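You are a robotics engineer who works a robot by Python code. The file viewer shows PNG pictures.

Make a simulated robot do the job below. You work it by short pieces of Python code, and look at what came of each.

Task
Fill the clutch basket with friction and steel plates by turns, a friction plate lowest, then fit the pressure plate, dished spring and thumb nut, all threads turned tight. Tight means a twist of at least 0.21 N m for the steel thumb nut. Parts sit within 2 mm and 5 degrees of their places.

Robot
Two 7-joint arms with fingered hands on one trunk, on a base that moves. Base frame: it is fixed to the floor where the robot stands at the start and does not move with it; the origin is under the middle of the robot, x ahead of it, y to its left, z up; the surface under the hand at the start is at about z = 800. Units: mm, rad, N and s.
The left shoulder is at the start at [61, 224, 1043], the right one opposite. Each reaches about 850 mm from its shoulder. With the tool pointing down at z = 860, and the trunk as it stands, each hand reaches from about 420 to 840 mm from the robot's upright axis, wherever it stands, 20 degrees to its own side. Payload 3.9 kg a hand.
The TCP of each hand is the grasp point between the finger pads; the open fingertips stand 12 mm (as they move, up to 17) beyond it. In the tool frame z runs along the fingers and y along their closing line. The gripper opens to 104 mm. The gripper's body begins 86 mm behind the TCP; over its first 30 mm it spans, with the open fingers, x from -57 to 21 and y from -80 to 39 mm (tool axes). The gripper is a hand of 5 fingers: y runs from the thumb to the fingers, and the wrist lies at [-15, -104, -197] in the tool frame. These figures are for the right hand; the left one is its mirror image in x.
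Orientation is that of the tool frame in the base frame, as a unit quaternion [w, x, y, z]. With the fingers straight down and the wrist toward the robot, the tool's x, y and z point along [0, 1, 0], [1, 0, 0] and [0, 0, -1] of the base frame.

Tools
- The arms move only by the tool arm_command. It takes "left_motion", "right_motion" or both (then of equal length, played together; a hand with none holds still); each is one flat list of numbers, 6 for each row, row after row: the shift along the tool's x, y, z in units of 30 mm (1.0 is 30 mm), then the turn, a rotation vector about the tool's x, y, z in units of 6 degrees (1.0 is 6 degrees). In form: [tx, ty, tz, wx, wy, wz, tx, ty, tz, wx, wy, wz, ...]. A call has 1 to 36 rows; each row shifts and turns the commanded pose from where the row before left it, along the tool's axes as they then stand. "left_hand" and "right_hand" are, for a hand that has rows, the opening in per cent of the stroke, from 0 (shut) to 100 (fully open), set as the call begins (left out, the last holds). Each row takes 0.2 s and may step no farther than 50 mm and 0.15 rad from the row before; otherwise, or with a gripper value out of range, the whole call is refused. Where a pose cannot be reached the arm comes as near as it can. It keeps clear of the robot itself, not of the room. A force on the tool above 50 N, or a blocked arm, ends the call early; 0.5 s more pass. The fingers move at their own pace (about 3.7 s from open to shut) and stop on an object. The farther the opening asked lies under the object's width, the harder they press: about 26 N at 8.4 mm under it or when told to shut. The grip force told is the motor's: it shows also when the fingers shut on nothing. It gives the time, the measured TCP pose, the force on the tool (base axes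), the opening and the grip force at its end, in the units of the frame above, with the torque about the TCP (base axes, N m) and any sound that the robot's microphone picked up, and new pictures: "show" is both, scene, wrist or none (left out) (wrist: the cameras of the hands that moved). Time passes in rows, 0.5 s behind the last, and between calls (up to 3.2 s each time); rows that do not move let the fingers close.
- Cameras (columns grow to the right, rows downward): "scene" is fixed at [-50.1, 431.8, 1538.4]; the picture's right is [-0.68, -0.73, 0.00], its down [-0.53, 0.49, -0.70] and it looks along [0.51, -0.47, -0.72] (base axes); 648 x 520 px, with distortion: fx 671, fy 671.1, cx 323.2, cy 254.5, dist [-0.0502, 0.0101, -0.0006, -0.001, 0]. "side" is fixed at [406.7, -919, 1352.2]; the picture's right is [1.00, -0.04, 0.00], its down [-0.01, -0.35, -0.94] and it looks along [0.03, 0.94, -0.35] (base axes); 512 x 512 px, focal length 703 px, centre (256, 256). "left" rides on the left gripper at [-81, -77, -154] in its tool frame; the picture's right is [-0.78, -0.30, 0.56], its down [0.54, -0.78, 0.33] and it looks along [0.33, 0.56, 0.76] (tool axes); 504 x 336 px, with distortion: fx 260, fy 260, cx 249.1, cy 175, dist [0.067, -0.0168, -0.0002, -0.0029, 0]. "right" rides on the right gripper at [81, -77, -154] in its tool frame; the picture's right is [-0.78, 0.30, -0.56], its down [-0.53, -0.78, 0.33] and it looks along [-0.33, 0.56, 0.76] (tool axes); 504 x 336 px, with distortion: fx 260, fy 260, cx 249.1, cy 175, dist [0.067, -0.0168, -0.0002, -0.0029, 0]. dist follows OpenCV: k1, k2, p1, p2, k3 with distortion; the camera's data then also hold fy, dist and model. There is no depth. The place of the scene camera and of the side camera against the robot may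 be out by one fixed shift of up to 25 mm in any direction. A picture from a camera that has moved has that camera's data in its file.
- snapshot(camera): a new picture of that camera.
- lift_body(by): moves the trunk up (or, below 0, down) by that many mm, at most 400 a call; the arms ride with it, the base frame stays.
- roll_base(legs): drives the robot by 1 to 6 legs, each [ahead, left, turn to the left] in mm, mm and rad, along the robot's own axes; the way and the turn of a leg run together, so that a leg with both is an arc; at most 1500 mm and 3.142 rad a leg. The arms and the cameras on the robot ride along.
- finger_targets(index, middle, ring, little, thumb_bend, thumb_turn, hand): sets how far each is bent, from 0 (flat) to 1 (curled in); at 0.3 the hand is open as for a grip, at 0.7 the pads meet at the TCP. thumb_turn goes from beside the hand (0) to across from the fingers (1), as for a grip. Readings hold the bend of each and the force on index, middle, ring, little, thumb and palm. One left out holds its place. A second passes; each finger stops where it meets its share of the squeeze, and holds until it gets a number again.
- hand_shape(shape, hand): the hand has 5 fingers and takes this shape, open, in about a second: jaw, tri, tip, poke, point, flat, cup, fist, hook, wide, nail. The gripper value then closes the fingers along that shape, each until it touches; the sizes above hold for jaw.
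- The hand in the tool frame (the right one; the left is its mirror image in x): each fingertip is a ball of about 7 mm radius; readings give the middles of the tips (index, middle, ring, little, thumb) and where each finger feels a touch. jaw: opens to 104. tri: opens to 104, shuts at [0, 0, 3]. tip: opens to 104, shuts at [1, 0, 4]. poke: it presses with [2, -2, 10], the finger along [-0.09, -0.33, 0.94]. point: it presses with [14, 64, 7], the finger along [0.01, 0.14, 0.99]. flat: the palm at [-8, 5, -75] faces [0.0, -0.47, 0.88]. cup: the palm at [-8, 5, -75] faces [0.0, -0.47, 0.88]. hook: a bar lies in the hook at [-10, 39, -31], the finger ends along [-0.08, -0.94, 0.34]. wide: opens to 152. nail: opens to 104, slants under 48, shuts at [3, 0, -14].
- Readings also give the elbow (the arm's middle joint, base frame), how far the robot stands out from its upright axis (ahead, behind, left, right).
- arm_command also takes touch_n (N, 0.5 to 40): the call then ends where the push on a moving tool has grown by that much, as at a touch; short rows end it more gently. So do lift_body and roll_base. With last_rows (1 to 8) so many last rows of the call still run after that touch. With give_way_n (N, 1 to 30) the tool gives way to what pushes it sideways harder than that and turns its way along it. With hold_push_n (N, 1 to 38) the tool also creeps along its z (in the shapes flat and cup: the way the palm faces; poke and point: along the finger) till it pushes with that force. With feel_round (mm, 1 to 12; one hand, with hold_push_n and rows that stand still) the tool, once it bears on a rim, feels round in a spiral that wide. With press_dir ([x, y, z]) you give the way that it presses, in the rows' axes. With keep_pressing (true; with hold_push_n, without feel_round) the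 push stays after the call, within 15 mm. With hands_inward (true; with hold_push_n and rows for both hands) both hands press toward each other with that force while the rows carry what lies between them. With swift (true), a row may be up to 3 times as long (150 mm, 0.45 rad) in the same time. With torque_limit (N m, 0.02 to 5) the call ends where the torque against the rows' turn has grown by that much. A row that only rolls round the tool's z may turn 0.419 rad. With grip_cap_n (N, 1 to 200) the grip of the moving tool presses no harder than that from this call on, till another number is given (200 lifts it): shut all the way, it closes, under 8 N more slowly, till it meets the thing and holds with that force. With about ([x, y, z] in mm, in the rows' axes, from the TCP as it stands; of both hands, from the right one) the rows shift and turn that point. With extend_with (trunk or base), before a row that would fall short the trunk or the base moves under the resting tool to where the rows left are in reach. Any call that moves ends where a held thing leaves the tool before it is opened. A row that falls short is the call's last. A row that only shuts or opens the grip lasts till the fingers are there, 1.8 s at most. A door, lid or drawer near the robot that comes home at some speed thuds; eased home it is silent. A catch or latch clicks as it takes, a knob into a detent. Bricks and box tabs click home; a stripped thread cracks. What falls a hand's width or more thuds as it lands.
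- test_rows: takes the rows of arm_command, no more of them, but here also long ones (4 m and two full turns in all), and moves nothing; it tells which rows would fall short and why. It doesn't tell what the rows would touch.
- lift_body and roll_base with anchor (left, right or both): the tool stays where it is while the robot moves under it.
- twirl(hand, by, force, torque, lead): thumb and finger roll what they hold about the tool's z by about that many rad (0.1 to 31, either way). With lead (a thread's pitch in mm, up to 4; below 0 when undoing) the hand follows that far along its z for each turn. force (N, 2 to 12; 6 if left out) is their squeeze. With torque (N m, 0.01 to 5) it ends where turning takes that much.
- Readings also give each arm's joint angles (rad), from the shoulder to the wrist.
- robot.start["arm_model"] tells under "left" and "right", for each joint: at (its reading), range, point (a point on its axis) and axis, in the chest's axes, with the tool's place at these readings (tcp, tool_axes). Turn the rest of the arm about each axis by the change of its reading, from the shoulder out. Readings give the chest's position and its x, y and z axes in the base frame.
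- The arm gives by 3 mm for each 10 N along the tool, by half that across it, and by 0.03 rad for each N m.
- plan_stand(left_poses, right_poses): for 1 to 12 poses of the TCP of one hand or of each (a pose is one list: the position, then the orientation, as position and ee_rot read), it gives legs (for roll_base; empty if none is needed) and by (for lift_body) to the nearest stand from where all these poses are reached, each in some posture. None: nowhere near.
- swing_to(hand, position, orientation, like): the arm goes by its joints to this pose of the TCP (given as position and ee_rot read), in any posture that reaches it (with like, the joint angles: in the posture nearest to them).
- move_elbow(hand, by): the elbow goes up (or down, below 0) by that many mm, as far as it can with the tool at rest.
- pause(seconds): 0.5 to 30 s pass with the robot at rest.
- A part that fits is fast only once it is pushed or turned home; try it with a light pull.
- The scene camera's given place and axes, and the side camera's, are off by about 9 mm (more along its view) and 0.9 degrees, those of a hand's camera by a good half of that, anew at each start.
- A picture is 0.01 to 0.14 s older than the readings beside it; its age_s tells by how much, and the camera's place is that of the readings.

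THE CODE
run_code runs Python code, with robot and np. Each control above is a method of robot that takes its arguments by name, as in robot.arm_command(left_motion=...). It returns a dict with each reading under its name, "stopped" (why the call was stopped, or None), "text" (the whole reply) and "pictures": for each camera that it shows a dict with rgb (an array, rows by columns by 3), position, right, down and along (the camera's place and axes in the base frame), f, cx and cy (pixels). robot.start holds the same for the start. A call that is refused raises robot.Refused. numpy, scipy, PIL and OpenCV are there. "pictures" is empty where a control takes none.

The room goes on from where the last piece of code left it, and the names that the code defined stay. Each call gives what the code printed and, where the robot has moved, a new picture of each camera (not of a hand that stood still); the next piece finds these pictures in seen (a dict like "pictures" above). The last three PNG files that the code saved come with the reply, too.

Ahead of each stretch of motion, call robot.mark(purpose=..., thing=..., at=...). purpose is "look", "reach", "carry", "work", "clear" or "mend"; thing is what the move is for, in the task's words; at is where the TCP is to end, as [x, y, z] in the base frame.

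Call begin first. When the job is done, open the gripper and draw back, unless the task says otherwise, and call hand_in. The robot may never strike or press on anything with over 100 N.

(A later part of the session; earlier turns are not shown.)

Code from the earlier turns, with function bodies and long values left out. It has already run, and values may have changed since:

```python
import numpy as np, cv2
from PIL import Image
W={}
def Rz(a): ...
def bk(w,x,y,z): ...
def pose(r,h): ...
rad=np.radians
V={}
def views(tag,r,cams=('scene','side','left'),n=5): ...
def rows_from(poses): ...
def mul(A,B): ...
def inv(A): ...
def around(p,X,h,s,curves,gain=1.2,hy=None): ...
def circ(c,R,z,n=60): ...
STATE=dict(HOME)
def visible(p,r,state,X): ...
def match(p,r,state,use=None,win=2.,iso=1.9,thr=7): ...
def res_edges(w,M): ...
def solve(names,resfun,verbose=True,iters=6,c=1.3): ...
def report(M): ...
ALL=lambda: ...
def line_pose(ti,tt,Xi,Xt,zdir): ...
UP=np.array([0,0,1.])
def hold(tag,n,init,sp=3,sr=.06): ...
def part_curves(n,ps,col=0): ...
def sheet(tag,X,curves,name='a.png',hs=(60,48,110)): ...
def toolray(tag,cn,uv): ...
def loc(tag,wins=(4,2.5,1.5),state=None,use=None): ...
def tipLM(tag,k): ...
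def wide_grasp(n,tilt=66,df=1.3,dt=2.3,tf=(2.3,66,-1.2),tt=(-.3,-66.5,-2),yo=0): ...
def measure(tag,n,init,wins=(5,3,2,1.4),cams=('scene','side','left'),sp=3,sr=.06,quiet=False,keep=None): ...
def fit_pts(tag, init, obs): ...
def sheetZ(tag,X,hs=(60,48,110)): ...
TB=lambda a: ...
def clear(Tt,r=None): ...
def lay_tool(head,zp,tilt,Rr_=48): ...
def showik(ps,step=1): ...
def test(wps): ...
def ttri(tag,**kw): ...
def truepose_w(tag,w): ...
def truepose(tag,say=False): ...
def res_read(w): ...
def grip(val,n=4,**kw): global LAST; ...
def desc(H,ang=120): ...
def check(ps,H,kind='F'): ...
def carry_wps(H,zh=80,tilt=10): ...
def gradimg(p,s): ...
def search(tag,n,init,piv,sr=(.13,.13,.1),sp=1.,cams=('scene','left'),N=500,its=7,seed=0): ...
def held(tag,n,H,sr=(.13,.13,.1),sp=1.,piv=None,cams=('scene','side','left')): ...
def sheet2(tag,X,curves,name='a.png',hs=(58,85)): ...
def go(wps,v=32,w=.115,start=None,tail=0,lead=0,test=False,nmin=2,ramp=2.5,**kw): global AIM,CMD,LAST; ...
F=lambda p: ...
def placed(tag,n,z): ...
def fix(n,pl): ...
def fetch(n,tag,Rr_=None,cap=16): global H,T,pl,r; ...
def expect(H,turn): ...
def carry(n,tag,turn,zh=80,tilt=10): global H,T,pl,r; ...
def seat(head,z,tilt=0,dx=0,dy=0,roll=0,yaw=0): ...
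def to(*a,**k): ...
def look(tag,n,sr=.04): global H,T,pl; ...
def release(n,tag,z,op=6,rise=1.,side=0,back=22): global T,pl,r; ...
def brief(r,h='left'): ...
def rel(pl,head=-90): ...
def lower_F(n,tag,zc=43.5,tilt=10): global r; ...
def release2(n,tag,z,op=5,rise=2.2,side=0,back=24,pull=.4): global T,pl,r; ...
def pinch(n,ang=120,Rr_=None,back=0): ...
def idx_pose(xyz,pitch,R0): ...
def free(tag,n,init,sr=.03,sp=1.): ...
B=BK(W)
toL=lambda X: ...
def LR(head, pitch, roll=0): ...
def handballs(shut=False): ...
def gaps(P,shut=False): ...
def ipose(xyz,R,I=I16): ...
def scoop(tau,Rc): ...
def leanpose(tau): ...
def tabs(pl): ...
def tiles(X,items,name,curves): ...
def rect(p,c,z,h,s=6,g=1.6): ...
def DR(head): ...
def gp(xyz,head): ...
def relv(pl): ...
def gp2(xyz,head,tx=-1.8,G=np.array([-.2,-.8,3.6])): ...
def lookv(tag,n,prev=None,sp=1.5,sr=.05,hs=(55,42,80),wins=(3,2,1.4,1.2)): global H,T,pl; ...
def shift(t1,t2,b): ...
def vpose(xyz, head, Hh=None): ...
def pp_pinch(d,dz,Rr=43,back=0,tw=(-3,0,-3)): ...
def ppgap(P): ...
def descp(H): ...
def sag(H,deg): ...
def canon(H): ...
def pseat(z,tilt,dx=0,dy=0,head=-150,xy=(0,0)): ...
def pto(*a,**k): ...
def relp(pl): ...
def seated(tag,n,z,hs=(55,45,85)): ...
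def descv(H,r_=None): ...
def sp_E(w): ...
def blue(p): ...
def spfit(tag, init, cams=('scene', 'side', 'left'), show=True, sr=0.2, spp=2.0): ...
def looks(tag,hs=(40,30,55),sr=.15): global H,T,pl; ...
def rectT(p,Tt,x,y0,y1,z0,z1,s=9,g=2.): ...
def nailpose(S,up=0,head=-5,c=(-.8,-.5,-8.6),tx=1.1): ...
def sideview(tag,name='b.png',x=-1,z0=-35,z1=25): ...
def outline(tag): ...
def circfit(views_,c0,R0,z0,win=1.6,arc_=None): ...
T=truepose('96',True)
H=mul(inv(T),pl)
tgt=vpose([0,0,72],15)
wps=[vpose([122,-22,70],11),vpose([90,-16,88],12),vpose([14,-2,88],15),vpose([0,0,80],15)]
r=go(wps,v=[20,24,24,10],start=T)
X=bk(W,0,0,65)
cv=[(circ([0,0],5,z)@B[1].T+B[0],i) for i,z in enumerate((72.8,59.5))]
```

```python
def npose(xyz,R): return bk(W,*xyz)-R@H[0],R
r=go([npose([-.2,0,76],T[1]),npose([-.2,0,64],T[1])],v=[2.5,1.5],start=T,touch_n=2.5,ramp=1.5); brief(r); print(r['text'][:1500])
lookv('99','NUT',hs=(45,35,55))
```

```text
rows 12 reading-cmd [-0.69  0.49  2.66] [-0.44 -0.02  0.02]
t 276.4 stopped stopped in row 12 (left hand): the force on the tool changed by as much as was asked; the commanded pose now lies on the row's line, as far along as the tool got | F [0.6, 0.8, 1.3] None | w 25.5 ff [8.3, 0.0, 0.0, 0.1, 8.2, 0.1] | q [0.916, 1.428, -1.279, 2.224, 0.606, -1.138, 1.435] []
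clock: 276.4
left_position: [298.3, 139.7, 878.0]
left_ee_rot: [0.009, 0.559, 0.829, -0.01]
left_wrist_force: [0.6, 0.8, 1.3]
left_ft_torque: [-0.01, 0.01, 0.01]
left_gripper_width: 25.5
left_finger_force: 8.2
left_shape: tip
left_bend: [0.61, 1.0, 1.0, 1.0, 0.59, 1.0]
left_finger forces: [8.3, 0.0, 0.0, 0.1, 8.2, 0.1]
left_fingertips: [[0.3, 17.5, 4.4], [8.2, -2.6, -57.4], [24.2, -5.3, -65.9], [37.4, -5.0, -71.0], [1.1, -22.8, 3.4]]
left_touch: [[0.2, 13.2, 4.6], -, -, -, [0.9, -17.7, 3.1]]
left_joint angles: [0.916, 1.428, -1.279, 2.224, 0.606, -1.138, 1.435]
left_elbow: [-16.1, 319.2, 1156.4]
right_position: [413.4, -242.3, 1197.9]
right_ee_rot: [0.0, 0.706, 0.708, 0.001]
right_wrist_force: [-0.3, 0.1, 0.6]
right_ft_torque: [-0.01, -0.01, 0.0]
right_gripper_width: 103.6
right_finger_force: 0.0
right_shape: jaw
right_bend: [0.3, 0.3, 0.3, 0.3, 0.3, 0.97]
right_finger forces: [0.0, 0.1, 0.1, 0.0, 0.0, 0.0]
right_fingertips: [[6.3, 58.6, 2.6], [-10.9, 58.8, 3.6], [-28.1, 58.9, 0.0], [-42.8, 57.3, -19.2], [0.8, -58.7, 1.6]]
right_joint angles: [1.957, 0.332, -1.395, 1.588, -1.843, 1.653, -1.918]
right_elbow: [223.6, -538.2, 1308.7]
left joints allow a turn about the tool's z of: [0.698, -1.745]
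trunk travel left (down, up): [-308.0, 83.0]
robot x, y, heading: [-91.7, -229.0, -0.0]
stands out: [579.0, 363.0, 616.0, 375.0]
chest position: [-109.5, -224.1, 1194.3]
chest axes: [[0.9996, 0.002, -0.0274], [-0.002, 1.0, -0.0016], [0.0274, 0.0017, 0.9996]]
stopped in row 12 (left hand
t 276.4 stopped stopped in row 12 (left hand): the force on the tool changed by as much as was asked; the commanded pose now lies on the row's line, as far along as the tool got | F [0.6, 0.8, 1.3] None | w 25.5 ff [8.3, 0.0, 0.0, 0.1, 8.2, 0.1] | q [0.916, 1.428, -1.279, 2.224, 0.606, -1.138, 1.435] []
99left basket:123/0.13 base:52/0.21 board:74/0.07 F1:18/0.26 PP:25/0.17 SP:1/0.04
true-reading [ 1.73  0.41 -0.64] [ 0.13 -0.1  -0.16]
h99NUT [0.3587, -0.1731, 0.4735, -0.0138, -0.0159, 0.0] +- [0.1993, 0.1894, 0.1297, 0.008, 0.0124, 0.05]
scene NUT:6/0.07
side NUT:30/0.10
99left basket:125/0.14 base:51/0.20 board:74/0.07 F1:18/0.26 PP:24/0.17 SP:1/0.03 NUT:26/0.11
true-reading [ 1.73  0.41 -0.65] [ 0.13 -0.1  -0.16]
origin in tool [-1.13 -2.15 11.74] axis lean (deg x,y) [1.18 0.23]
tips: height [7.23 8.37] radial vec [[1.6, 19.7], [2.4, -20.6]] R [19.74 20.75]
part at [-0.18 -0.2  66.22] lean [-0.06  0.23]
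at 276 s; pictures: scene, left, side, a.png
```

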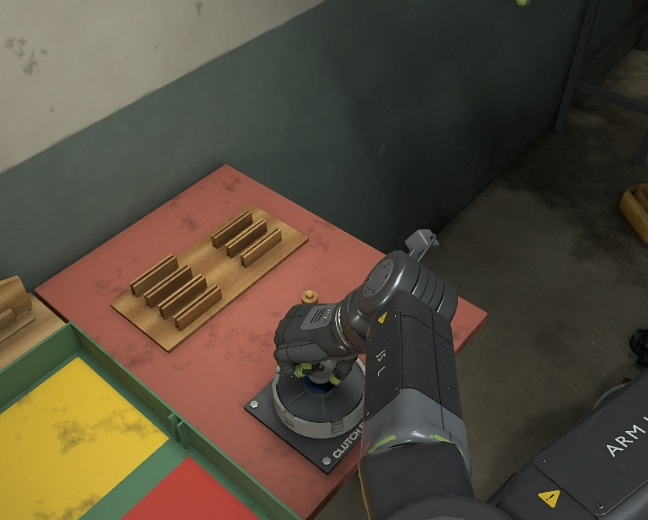

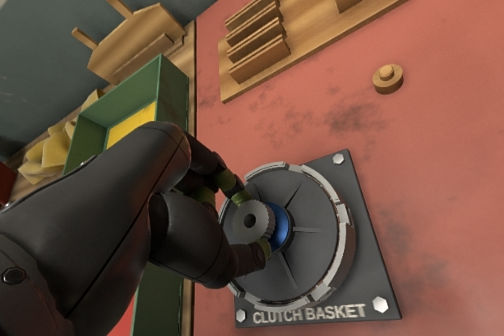

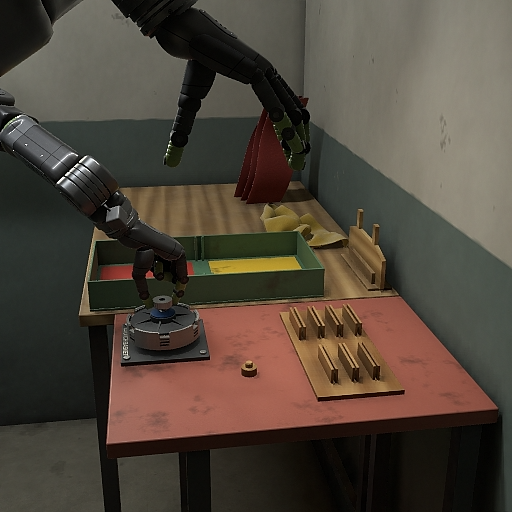

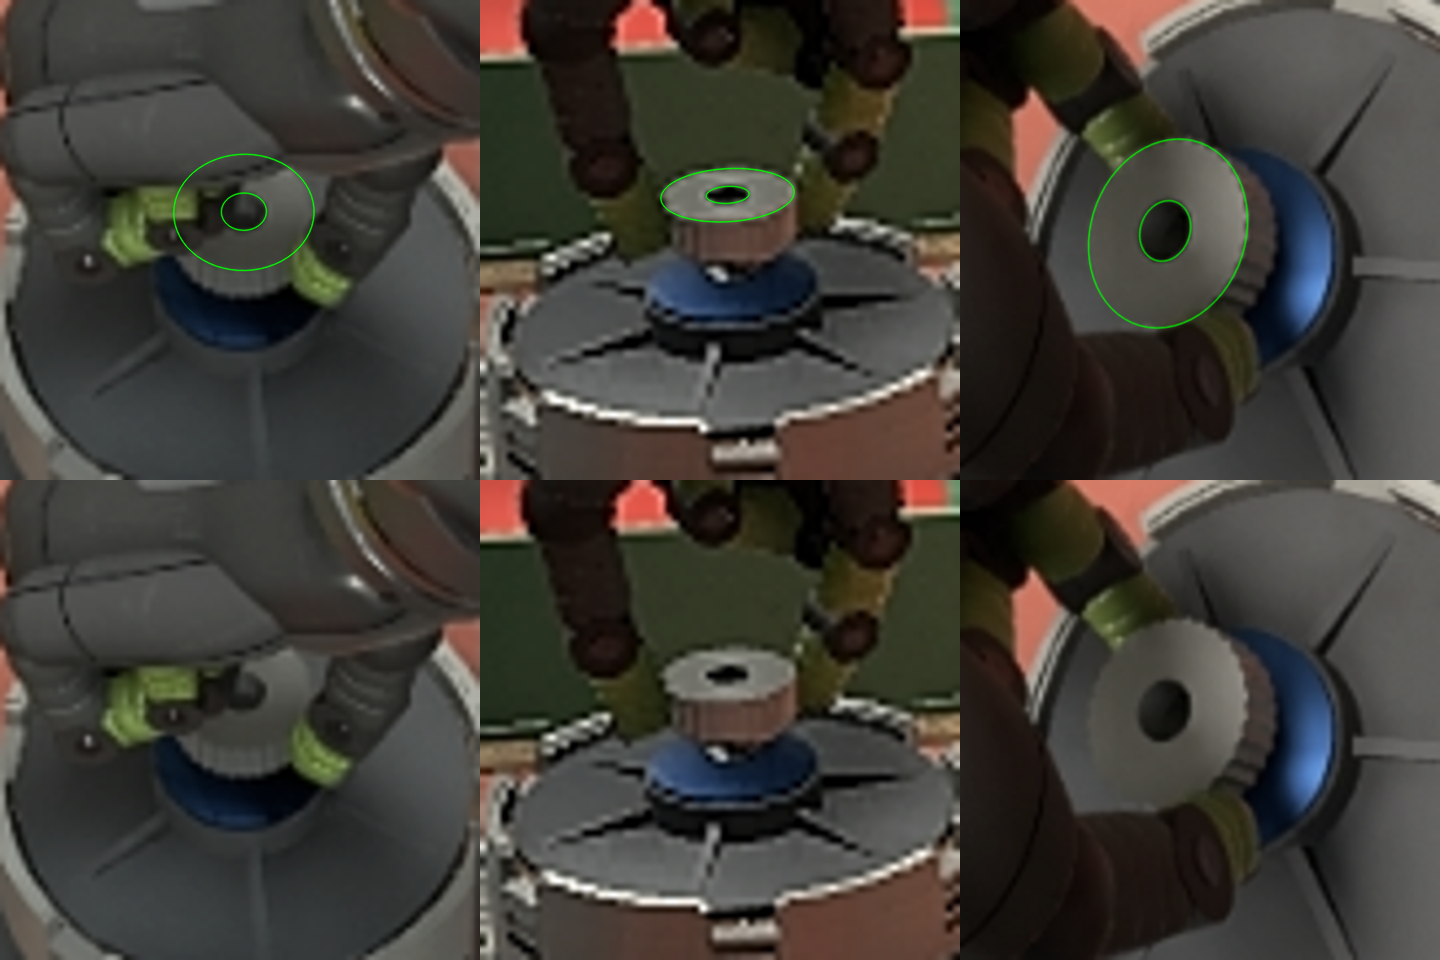

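```python
robot.mark(purpose='work',thing='thumb nut',at=(T[0]-7.5*UP).round(1).tolist())
r=robot.twirl(hand='left',by=6.28,force=6,lead=1.5); LAST=r; CMD=pose(r,'left'); brief(r)
print('\n'.join(l for l in r['text'].split('\n') if not l.startswith(('right','chest','stands','trunk','robot x'))))
views('100',r); T,pl=seated('100','NUT',64.7,hs=(45,35,55)); H=mul(inv(T),pl); descv(H)
```

```text
t 298.8 stopped None | F [0.4, 1.0, 0.4] None | w 34.3 ff [0.1, 0.0, 0.0, 0.0, 0.0, 0.1] | q [0.915, 1.424, -1.281, 2.222, 0.602, -1.136, 1.436] []
clock: 298.8
left_position: [299.4, 138.7, 876.6]
left_ee_rot: [0.007, 0.56, 0.829, -0.009]
left_wrist_force: [0.4, 1.0, 0.4]
left_ft_torque: [-0.02, 0.0, 0.01]
left_gripper_width: 34.3
left_finger_force: 0.0
left_shape: tip
left_bend: [0.58, 0.95, 0.98, 0.99, 0.56, 1.0]
left_finger forces: [0.1, 0.0, 0.0, 0.0, 0.0, 0.1]
left_fingertips: [[-0.5, 22.9, 4.0], [7.7, -2.6, -51.4], [25.0, -6.7, -58.8], [35.7, -5.8, -65.5], [2.0, -27.4, 3.4]]
left_joint angles: [0.915, 1.424, -1.281, 2.222, 0.602, -1.136, 1.436]
left_elbow: [-17.1, 320.4, 1153.3]
fingers rolled: 6.248
strokes: 11
100left basket:118/0.13 base:52/0.19 board:75/0.06 F1:17/0.18 PP:23/0.25 SP:1/0.06
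true-reading [ 0.83  1.32 -0.68] [-0.1  -0.19 -0.06]
h100NUT [-0.219, 0.1107, -0.6835, 0.0068, 0.0053, 0.0] +- [0.15, 0.177, 0.12, 0.0075, 0.0093, 0.03]
scene NUT:11/0.13
side NUT:37/0.10
100left basket:117/0.13 base:53/0.18 board:75/0.07 F1:17/0.18 PP:25/0.24 SP:1/0.06 NUT:30/0.14
part at [-0.2   0.14 64.02] lean [ 0.25 -0.42]
origin in tool [-0.64 -2.25 12.47] axis lean (deg x,y) [1.88 0.12]
tips: height [8.4  9.03] radial vec [[0.4, 25.2], [2.9, -25.1]] R [25.17 25.31]
at 299 s; pictures: scene, left, side, a.png
```

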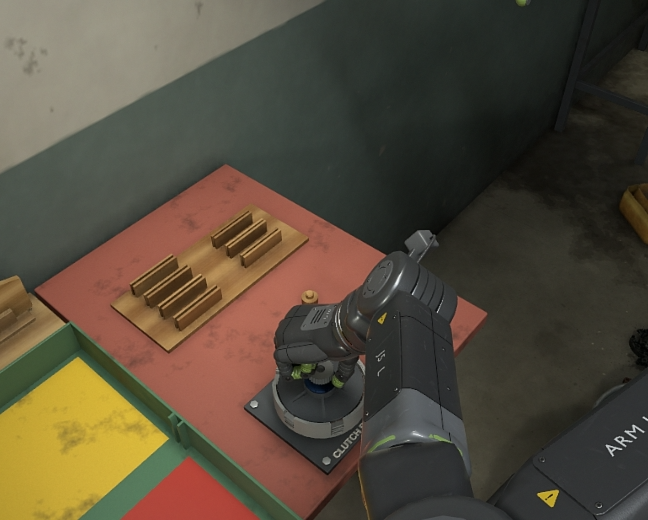

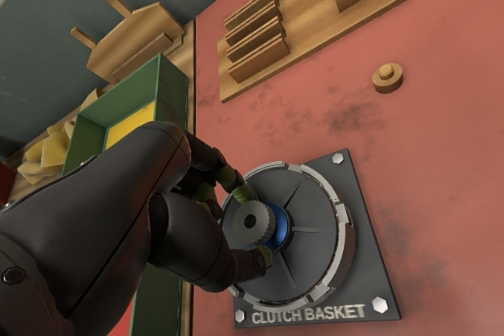

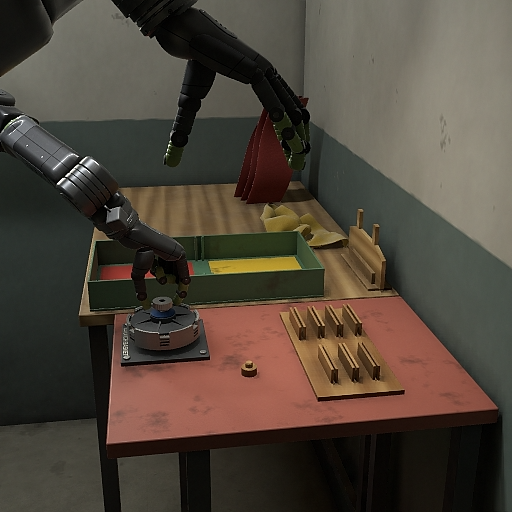

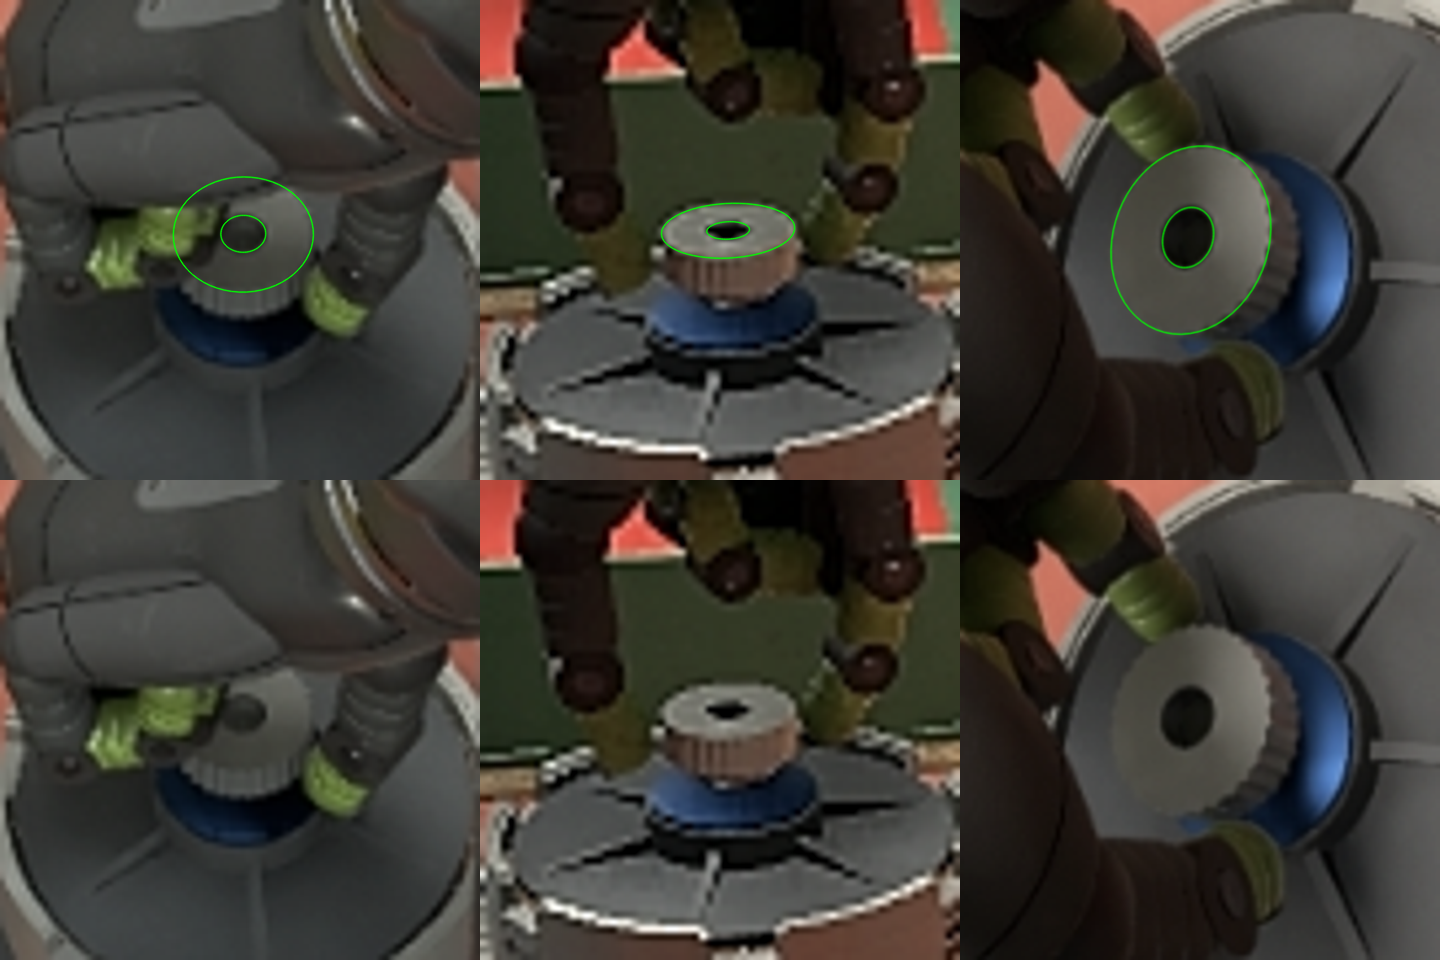

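```python
r=robot.arm_command(left_motion=[0]*6,grip_cap_n=200); LAST=r; brief(r)
r=robot.twirl(hand='left',by=16,force=6,lead=2.2,torque=0.3); LAST=r; CMD=pose(r,'left'); brief(r)
def txt(r): print('\n'.join(l for l in r['text'].split('\n') if not l.startswith(('right','chest','stands','trunk','robot x'))))
txt(r)
views('101',r); T,pl=seated('101','NUT',59.5,hs=(45,35,55)); H=mul(inv(T),pl); descv(H)
```

```text
t 299.4 stopped None | F [-0.1, 0.0, -0.2] [-0.06, -0.03, -0.22] | w 34.4 ff [0.0, 0.0, 0.0, 0.0, 0.1, 0.0] | q [0.915, 1.424, -1.281, 2.222, 0.602, -1.136, 1.436] []
t 374.9 stopped None | F [-0.5, -0.2, -0.5] [-0.36, 0.75, -0.15] | w 58.7 ff [0.0, 0.0, 0.1, 0.0, 0.0, 0.1] | q [0.667, 1.201, -0.981, 2.229, 0.532, -1.653, 1.82] []
clock: 374.9
left_position: [291.0, 129.1, 869.5]
left_ee_rot: [0.011, 0.339, 0.94, -0.012]
left_wrist_force: [-0.5, -0.2, -0.5]
left_mean force: [-0.36, 0.75, -0.15]
left_ft_torque: [0.02, -0.02, 0.0]
left_gripper_width: 58.7
left_finger_force: 0.1
left_shape: tip
left_bend: [0.48, 0.93, 0.96, 0.97, 0.46, 1.0]
left_finger forces: [0.0, 0.0, 0.1, 0.0, 0.0, 0.1]
left_fingertips: [[0.0, 35.9, 4.4], [9.7, -3.9, -46.8], [25.0, -6.2, -56.0], [36.3, -6.6, -62.5], [-0.4, -35.9, 3.2]]
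left_joint angles: [0.667, 1.201, -0.981, 2.229, 0.532, -1.653, 1.82]
left_elbow: [13.9, 296.2, 1092.0]
fingers rolled: 16.005
strokes: 22
101left basket:98/0.14 base:64/0.16 board:58/0.08 F1:22/0.27 PP:29/0.36 SP:4/0.14
true-reading [ 0.62  0.38 -0.47] [-0.15 -0.12 -0.03]
h101NUT [-0.0205, 0.2683, 0.2554, 0.0062, -0.0025, 0.0] +- [0.1459, 0.2571, 0.1924, 0.0077, 0.0096, 0.03]
side NUT:28/0.07
101left basket:95/0.14 base:64/0.16 board:58/0.07 F1:22/0.26 PP:28/0.32 SP:4/0.13 NUT:25/0.09
part at [ 0.01  0.27 59.76] lean [-0.19 -0.33]
origin in tool [ 0.63 11.56  9.63] axis lean (deg x,y) [1.97 1.27]
tips: height [4.71 7.51] radial vec [[-0.5, 24.4], [-0.8, -47.3]] R [24.46 47.31]
at 375 s; pictures: scene, left, side, a.png
```

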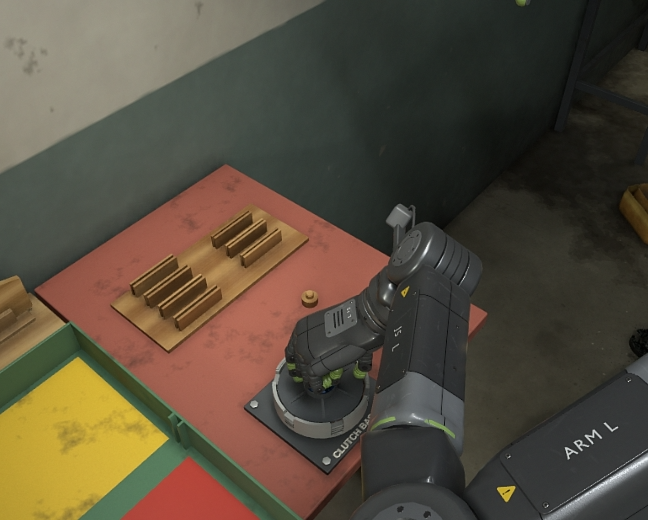

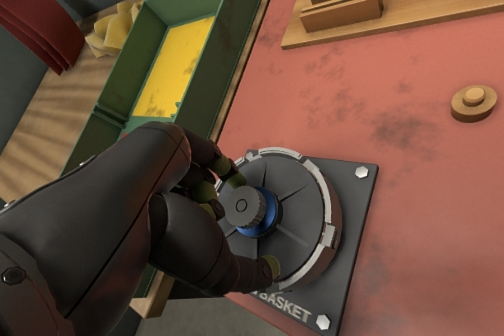

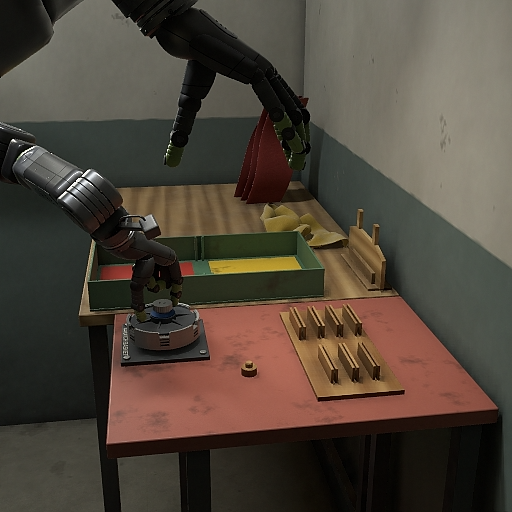

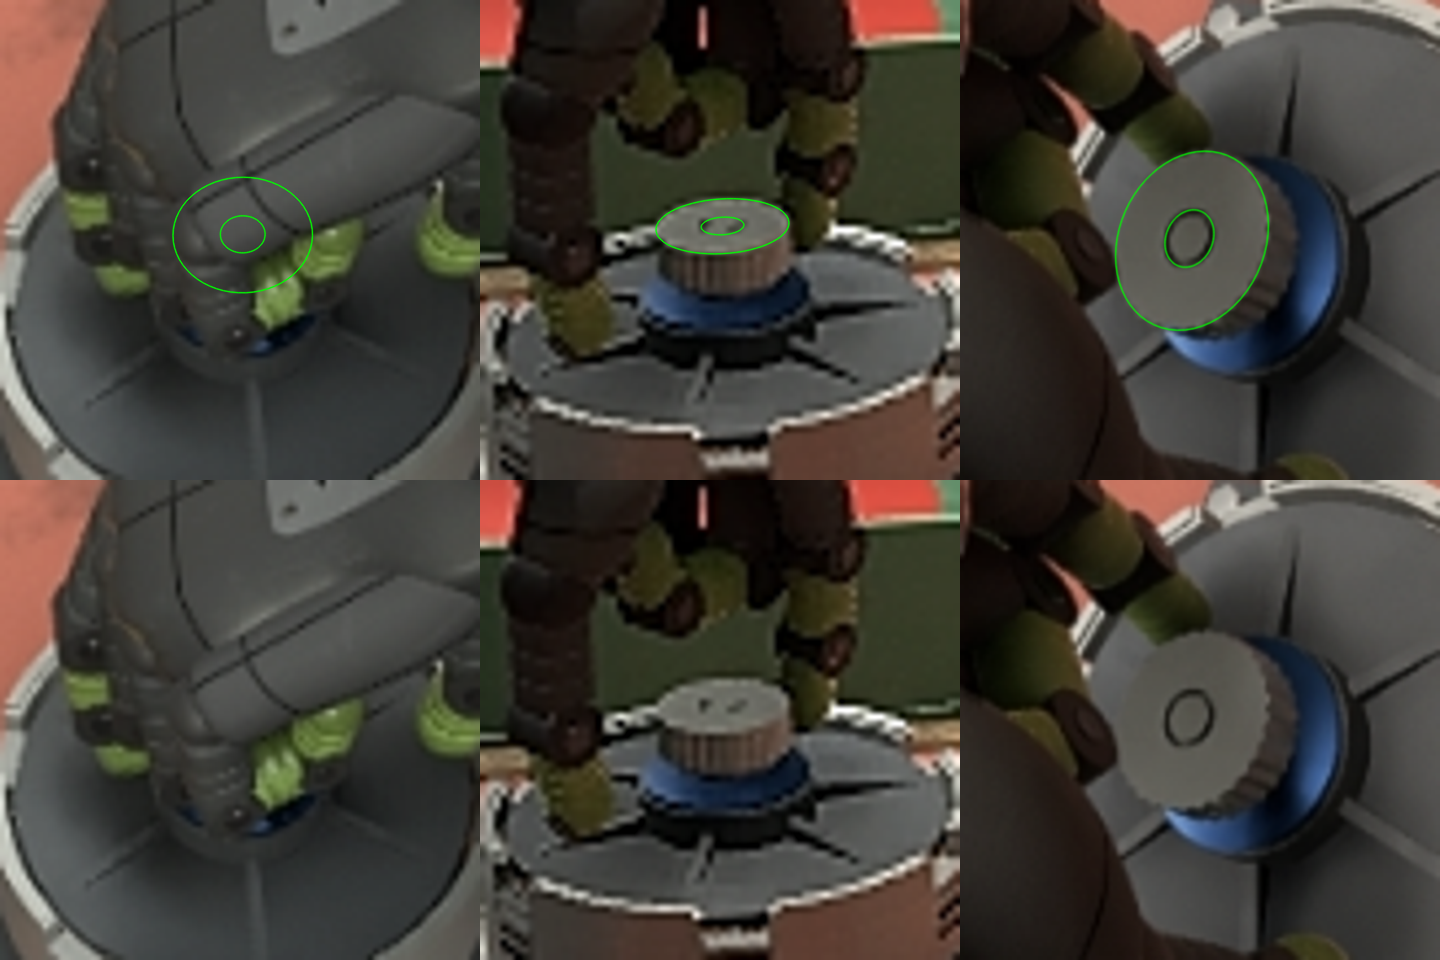

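```python
print(r['text']); print({k:v for k,v in r.items() if k not in('text','pictures') and not k.startswith(('left','right'))})
cv=part_curves('NUT',pl)+part_curves('SP',STATE['SP'](W),1)+part_curves('PP',STATE['PP'](W),2)
X=bk(W,0,0,58)
rows=[]
for c_ in (cv,[]):
    rows.append(np.hstack([cv2.resize(around(V[t][c],X,h,300/h,c_,gain=1.4)[0],(600,600)) for t,c,h in (('100','side',40),('101','side',40),('101','left',75))]))
Image.fromarray(np.vstack(rows)).save('a.png')
print(toL(T[0]), np.degrees(np.arctan2(*(B[1].T@T[1][:,1])[[1,0]])))
```

```text
clock: 374.9
left_position: [291.0, 129.1, 869.5]
left_ee_rot: [0.011, 0.339, 0.94, -0.012]
left_wrist_force: [-0.5, -0.2, -0.5]
left_mean force: [-0.36, 0.75, -0.15]
left_ft_torque: [0.02, -0.02, 0.0]
left_gripper_width: 58.7
left_finger_force: 0.1
left_shape: tip
left_bend: [0.48, 0.93, 0.96, 0.97, 0.46, 1.0]
left_finger forces: [0.0, 0.0, 0.1, 0.0, 0.0, 0.1]
left_fingertips: [[0.0, 35.9, 4.4], [9.7, -3.9, -46.8], [25.0, -6.2, -56.0], [36.3, -6.6, -62.5], [-0.4, -35.9, 3.2]]
left_joint angles: [0.667, 1.201, -0.981, 2.229, 0.532, -1.653, 1.82]
left_elbow: [13.9, 296.2, 1092.0]
right_position: [413.7, -242.1, 1197.8]
right_ee_rot: [0.0, 0.706, 0.708, 0.001]
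right_wrist_force: [-0.1, 0.1, -0.4]
right_mean force: [-0.02, -0.1, -0.12]
right_ft_torque: [0.0, -0.01, -0.01]
right_gripper_width: 103.6
right_finger_force: 0.1
right_shape: jaw
right_bend: [0.3, 0.3, 0.3, 0.3, 0.3, 0.97]
right_finger forces: [0.1, 0.0, 0.1, 0.0, 0.0, 0.0]
right_fingertips: [[6.3, 58.6, 2.6], [-10.9, 58.8, 3.6], [-28.1, 58.9, 0.0], [-42.8, 57.3, -19.2], [0.8, -58.7, 1.6]]
right_joint angles: [1.957, 0.33, -1.395, 1.588, -1.843, 1.653, -1.918]
right_elbow: [223.6, -538.2, 1308.7]
trunk travel left (down, up): [-308.0, 84.0]
robot x, y, heading: [-91.7, -229.0, -0.0]
stands out: [579.0, 363.0, 598.0, 375.0]
chest position: [-109.2, -224.4, 1194.4]
chest axes: [[0.9996, 0.0021, -0.0276], [-0.0021, 1.0, -0.0014], [0.0276, 0.0015, 0.9996]]
fingers rolled: 16.005
strokes: 22
{'stopped': None, 'clock': 374.9, 'trunk travel left (down, up)': [-308.0, 84.0], 'robot x, y, heading': [-91.7, -229.0, -0.0], 'stands out': [579.0, 363.0, 598.0, 375.0], 'chest position': [-109.2, -224.4, 1194.4], 'chest axes': [[0.9996, 0.0021, -0.0276], [-0.0021, 1.0, -0.0014], [0.0276, 0.0015, 0.9996]], 'fingers rolled': 16.005, 'strokes': 22}
[-8.08 -7.78 69.58] 43.261100767439494
at 375 s; pictures: a.png
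```

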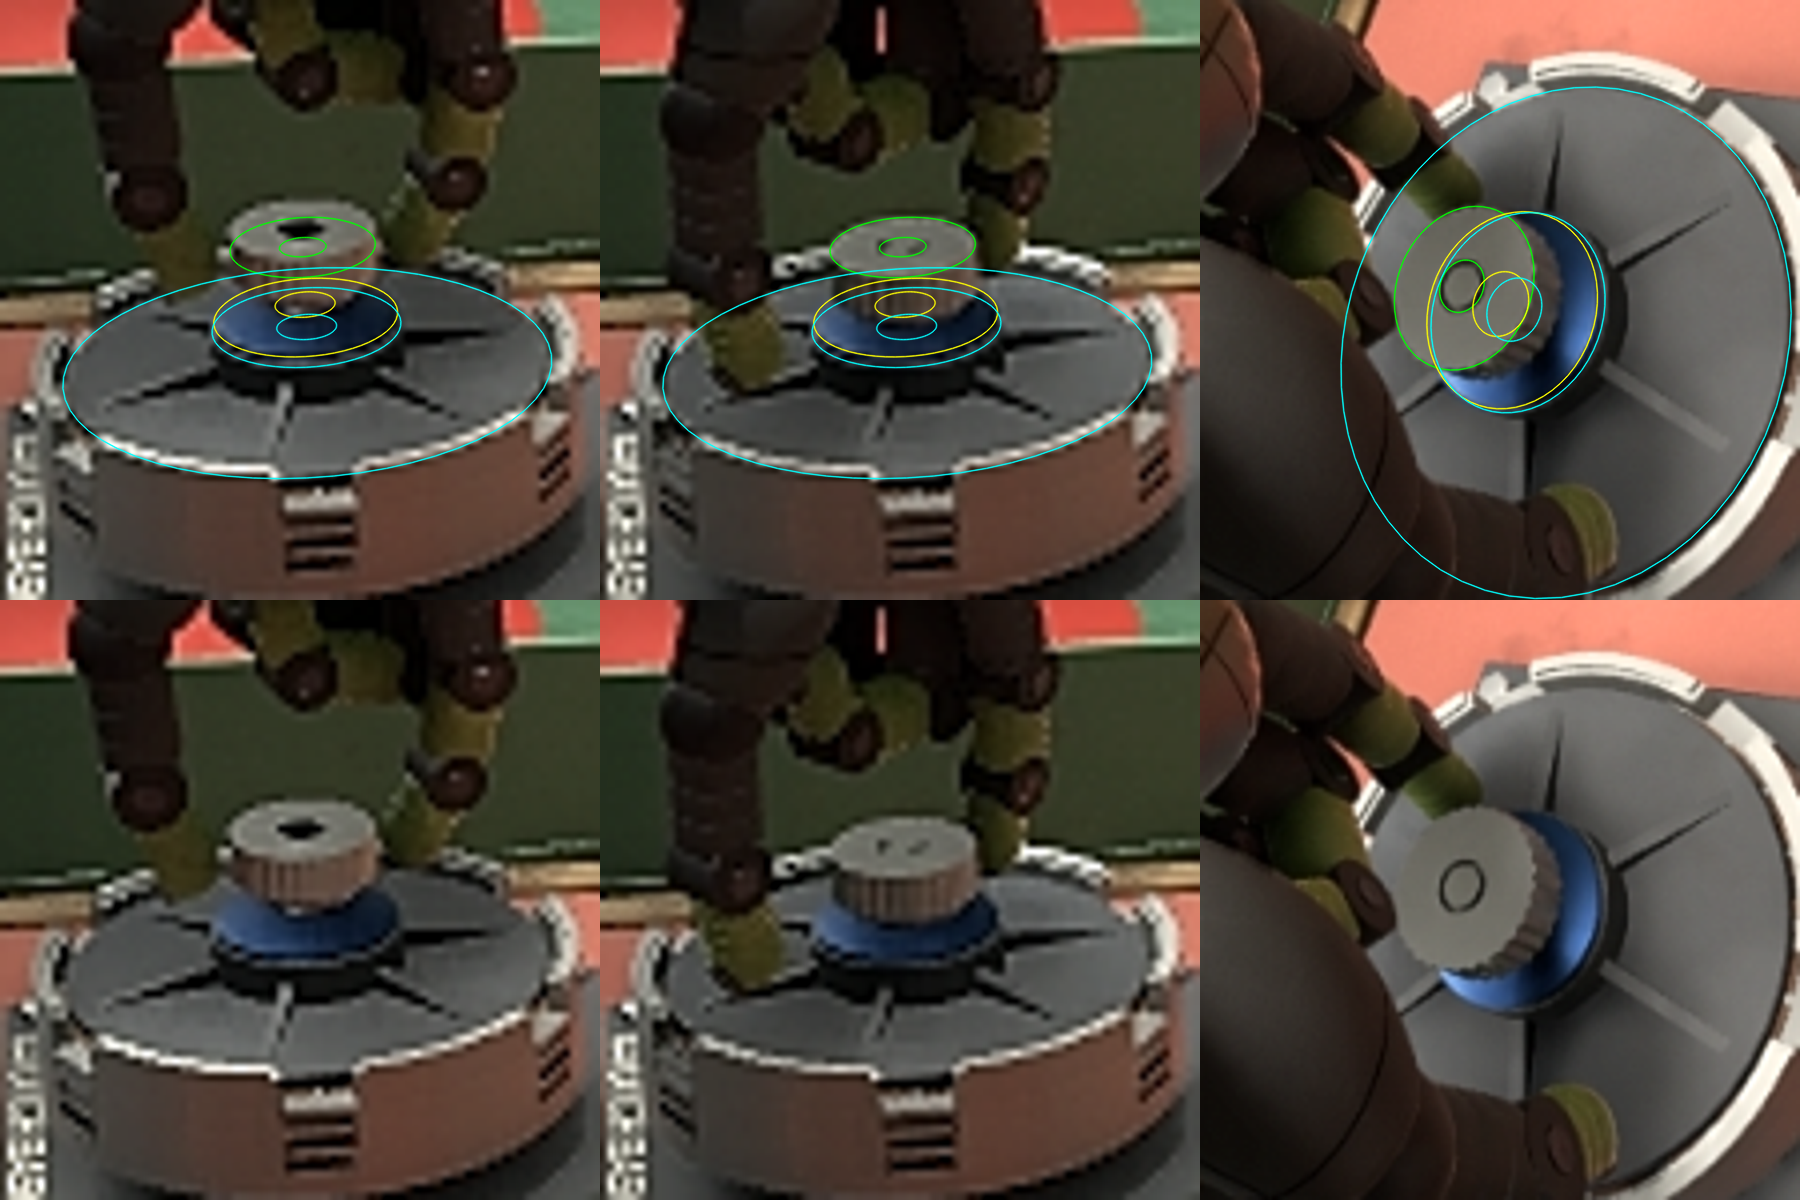

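```python
NZ=59.76
GN=np.array([-.7,-1.3,3.8]); g=gp2([-.1,.1,NZ+8.9],40,-1.0,GN)
robot.mark(purpose='work',thing='thumb nut',at=g[0].round(1).tolist())
r=go([g],v=5,start=T,left_hand=40); brief(r)
views('102',r); T,pl=seated('102','NUT',NZ,hs=(45,35,55)); H=mul(inv(T),pl); descv(H)
```

```text
rows 6 reading-cmd [-0.38 -0.57 -0.41] [-0.05 -0.15 -0.02]
t 376.7 stopped None | F [0.1, 0.2, -0.2] None | w 42.5 ff [0.1, 0.0, 0.0, 0.1, 0.1, 0.0] | q [0.679, 1.213, -0.988, 2.217, 0.506, -1.628, 1.744] []
102left basket:117/0.15 base:66/0.11 board:61/0.07 F1:25/0.22 PP:35/0.41 SP:7/0.11
true-reading [0.72 0.43 0.46] [-0.1  -0.13 -0.14]
h102NUT [-0.1485, 0.0771, 0.1296, 0.0035, 0.0007, 0.0] +- [0.1815, 0.2546, 0.1975, 0.0075, 0.0111, 0.03]
scene NUT:4/0.91
side NUT:23/0.08
102left basket:114/0.13 base:66/0.12 board:61/0.07 F1:25/0.23 PP:33/0.40 SP:7/0.11 NUT:20/0.08
part at [-0.14  0.09 59.89] lean [ 0.02 -0.2 ]
origin in tool [-0.48 -0.93 13.14] axis lean (deg x,y) [ 0.27 -0.98]
tips: height [10.04  9.57] radial vec [[1.1, 29.3], [0.3, -27.6]] R [29.29 27.64]
at 377 s; pictures: scene, left, side, a.png
```

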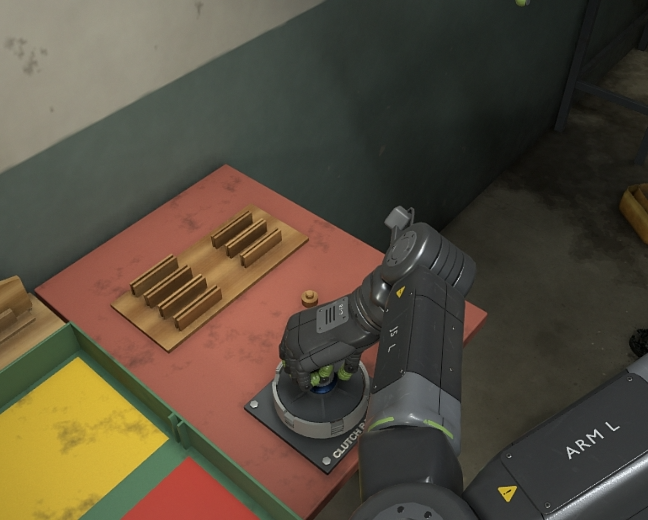

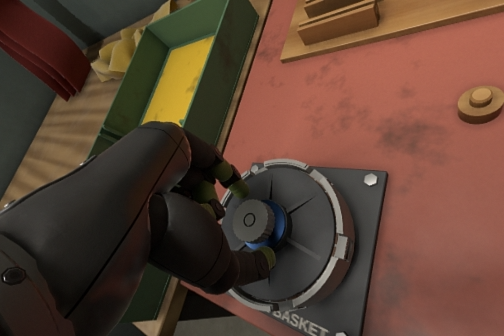

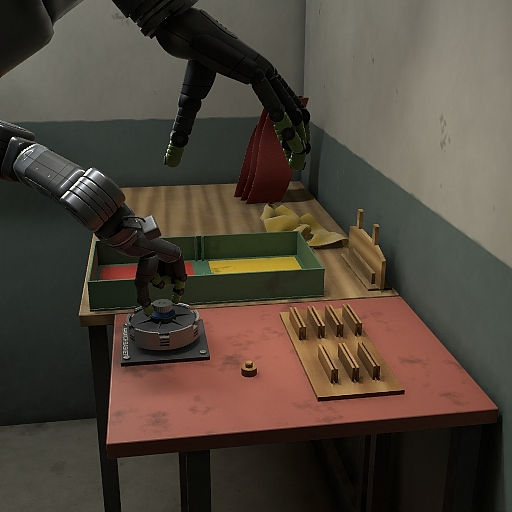

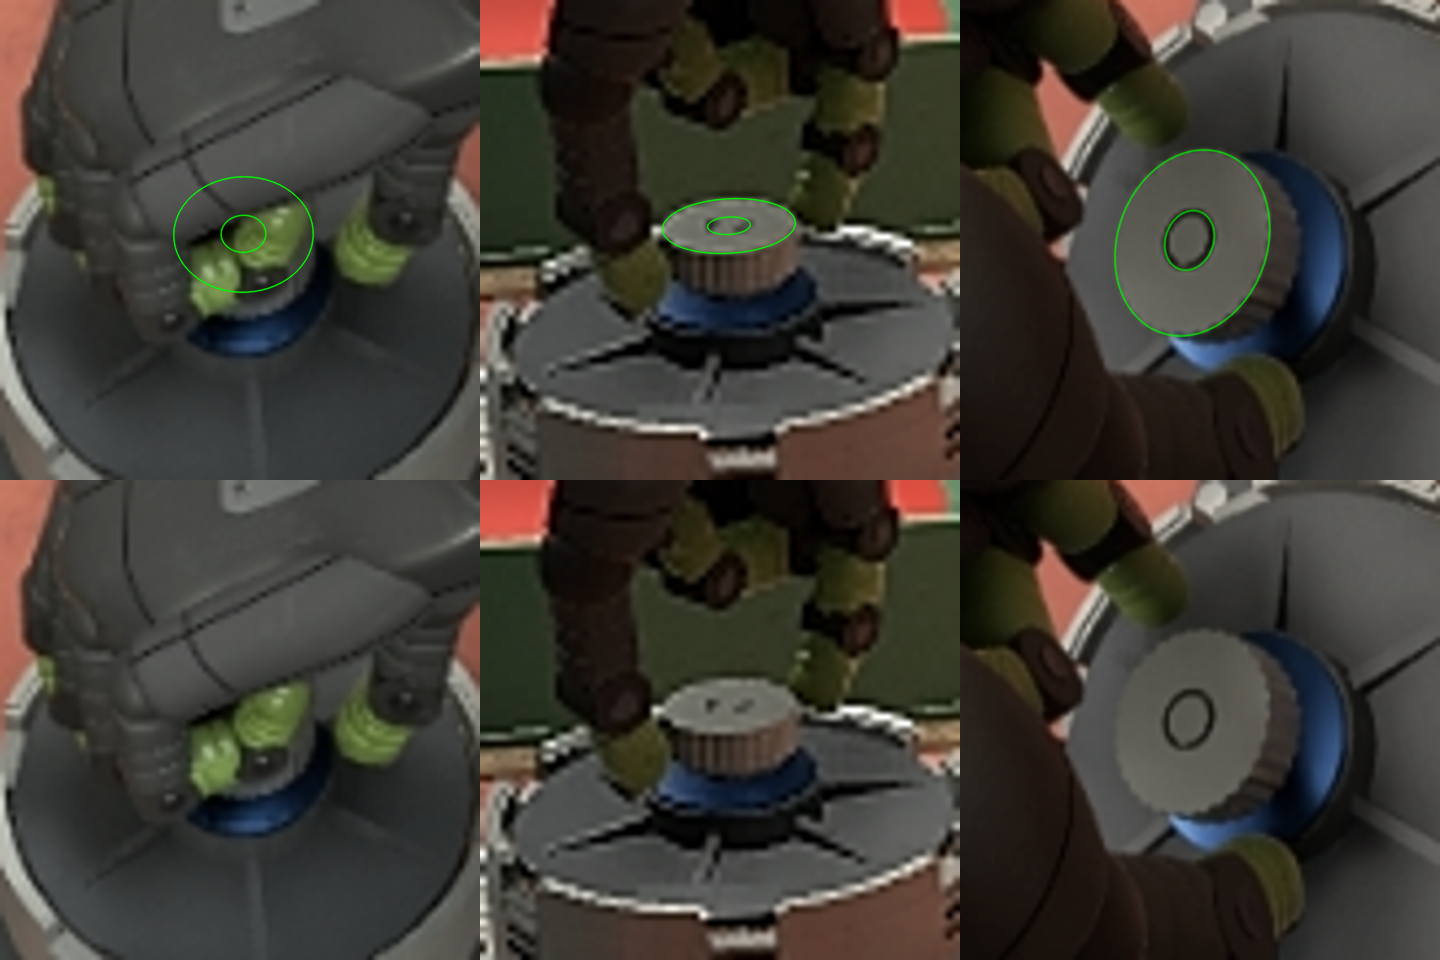

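```python
r=go([(T[0]-1.0*UP,T[1])],v=1,start=T,left_hand=0,tail=7); brief(r); print(r['left_fingertips'],r['left_touch'],r['left_ft_torque'])
views('103',r); T,pl=seated('103','NUT',NZ,hs=(45,35,55)); H=mul(inv(T),pl); descv(H)
def turn_wps(T,deg,step=5,pitch=2.0):
    c=bk(W,-.1,.1,0); out=[]
    for a in np.linspace(0,deg,int(np.ceil(abs(deg)/step))+1)[1:]:
        Rr=Rz(-rad(a)); out.append((c+Rr@(T[0]-c)-UP*pitch*a/360,Rr@T[1]))
    return out
rows=rows_from([T]+turn_wps(T,120)); print(robot.test_rows(left_motion=rows)['text']); showik(turn_wps(T,120),4)
```

```text
rows 9 reading-cmd [-1.48 -0.77  0.79] [-0.2  -0.21  0.02]
t 379.4 stopped None | F [-2.1, -1.6, 1.3] [-1.84, -0.32, 0.71] | w 23.2 ff [23.4, 0.0, 0.0, 0.0, 25.1, 0.1] | q [0.675, 1.215, -0.988, 2.213, 0.506, -1.623, 1.745] []
[[-0.8, 18.9, 4.6], [8.1, -2.0, -59.2], [25.4, -4.0, -65.1], [37.3, -5.4, -69.7], [-0.8, -21.2, 2.7]] [[-1.6, 14.3, 4.5], None, None, None, [-0.9, -16.4, 3.0]] [-0.01, 0.05, 0.03]
103left basket:120/0.12 base:67/0.14 board:61/0.07 F1:28/0.17 PP:35/0.41 SP:7/0.14
true-reading [ 1.4   1.26 -0.6 ] [ 0.04 -0.09 -0.09]
h103NUT [-0.1408, 0.2162, 0.0317, 0.001, 0.0061, -0.0] +- [0.2931, 0.3252, 0.24, 0.0106, 0.0171, 0.03]
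scene NUT:2/1.04
side NUT:14/0.07
103left basket:118/0.10 base:67/0.15 board:61/0.07 F1:27/0.18 PP:35/0.38 SP:7/0.15 NUT:12/0.15
part at [-0.11  0.23 59.79] lean [ 0.34 -0.1 ]
origin in tool [-1.13 -1.   12.37] axis lean (deg x,y) [ 0.42 -1.31]
tips: height [8.21 9.2 ] radial vec [[0.4, 19.7], [0.4, -20.4]] R [19.72 20.42]
every row is in reach
left fingertips at the last pose, as now bent (base frame): [[303.0, 119.0, 868.0], [306.0, 142.0, 930.0], [322.0, 149.0, 936.0], [333.0, 154.0, 941.0], [292.0, 157.0, 868.0]]
0.0 [ 0.78  1.27 -1.12  2.19  0.53 -1.49  1.71] elbow [   6.  299. 1118.] wrist [ 208.   79. 1067.] tcp [298. 140. 872.]
0.0 [ 0.76  1.4  -1.15  2.2   0.55 -1.14  1.42] elbow [ -23.  311. 1146.] wrist [ 193.  114. 1067.] tcp [299. 140. 871.]
0.0 [ 0.75  1.49 -1.16  2.14  0.69 -0.81  1.04] elbow [ -43.  316. 1167.] wrist [ 191.  151. 1067.] tcp [299. 140. 871.]
0.0 [ 0.76  1.52 -1.15  2.04  1.08 -0.58  0.4 ] elbow [ -50.  318. 1175.] wrist [ 202.  187. 1066.] tcp [300. 139. 871.]
0.0 [ 0.74  1.49 -1.1   1.9   1.65 -0.6  -0.41] elbow [ -43.  317. 1169.] wrist [ 224.  218. 1066.] tcp [300. 139. 871.]
0.0 [ 0.69  1.4  -0.97  1.75  1.94 -0.85 -0.96] elbow [ -27.  312. 1148.] wrist [ 256.  238. 1066.] tcp [300. 138. 871.]
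at 379 s; pictures: scene, left, side, a.png
```

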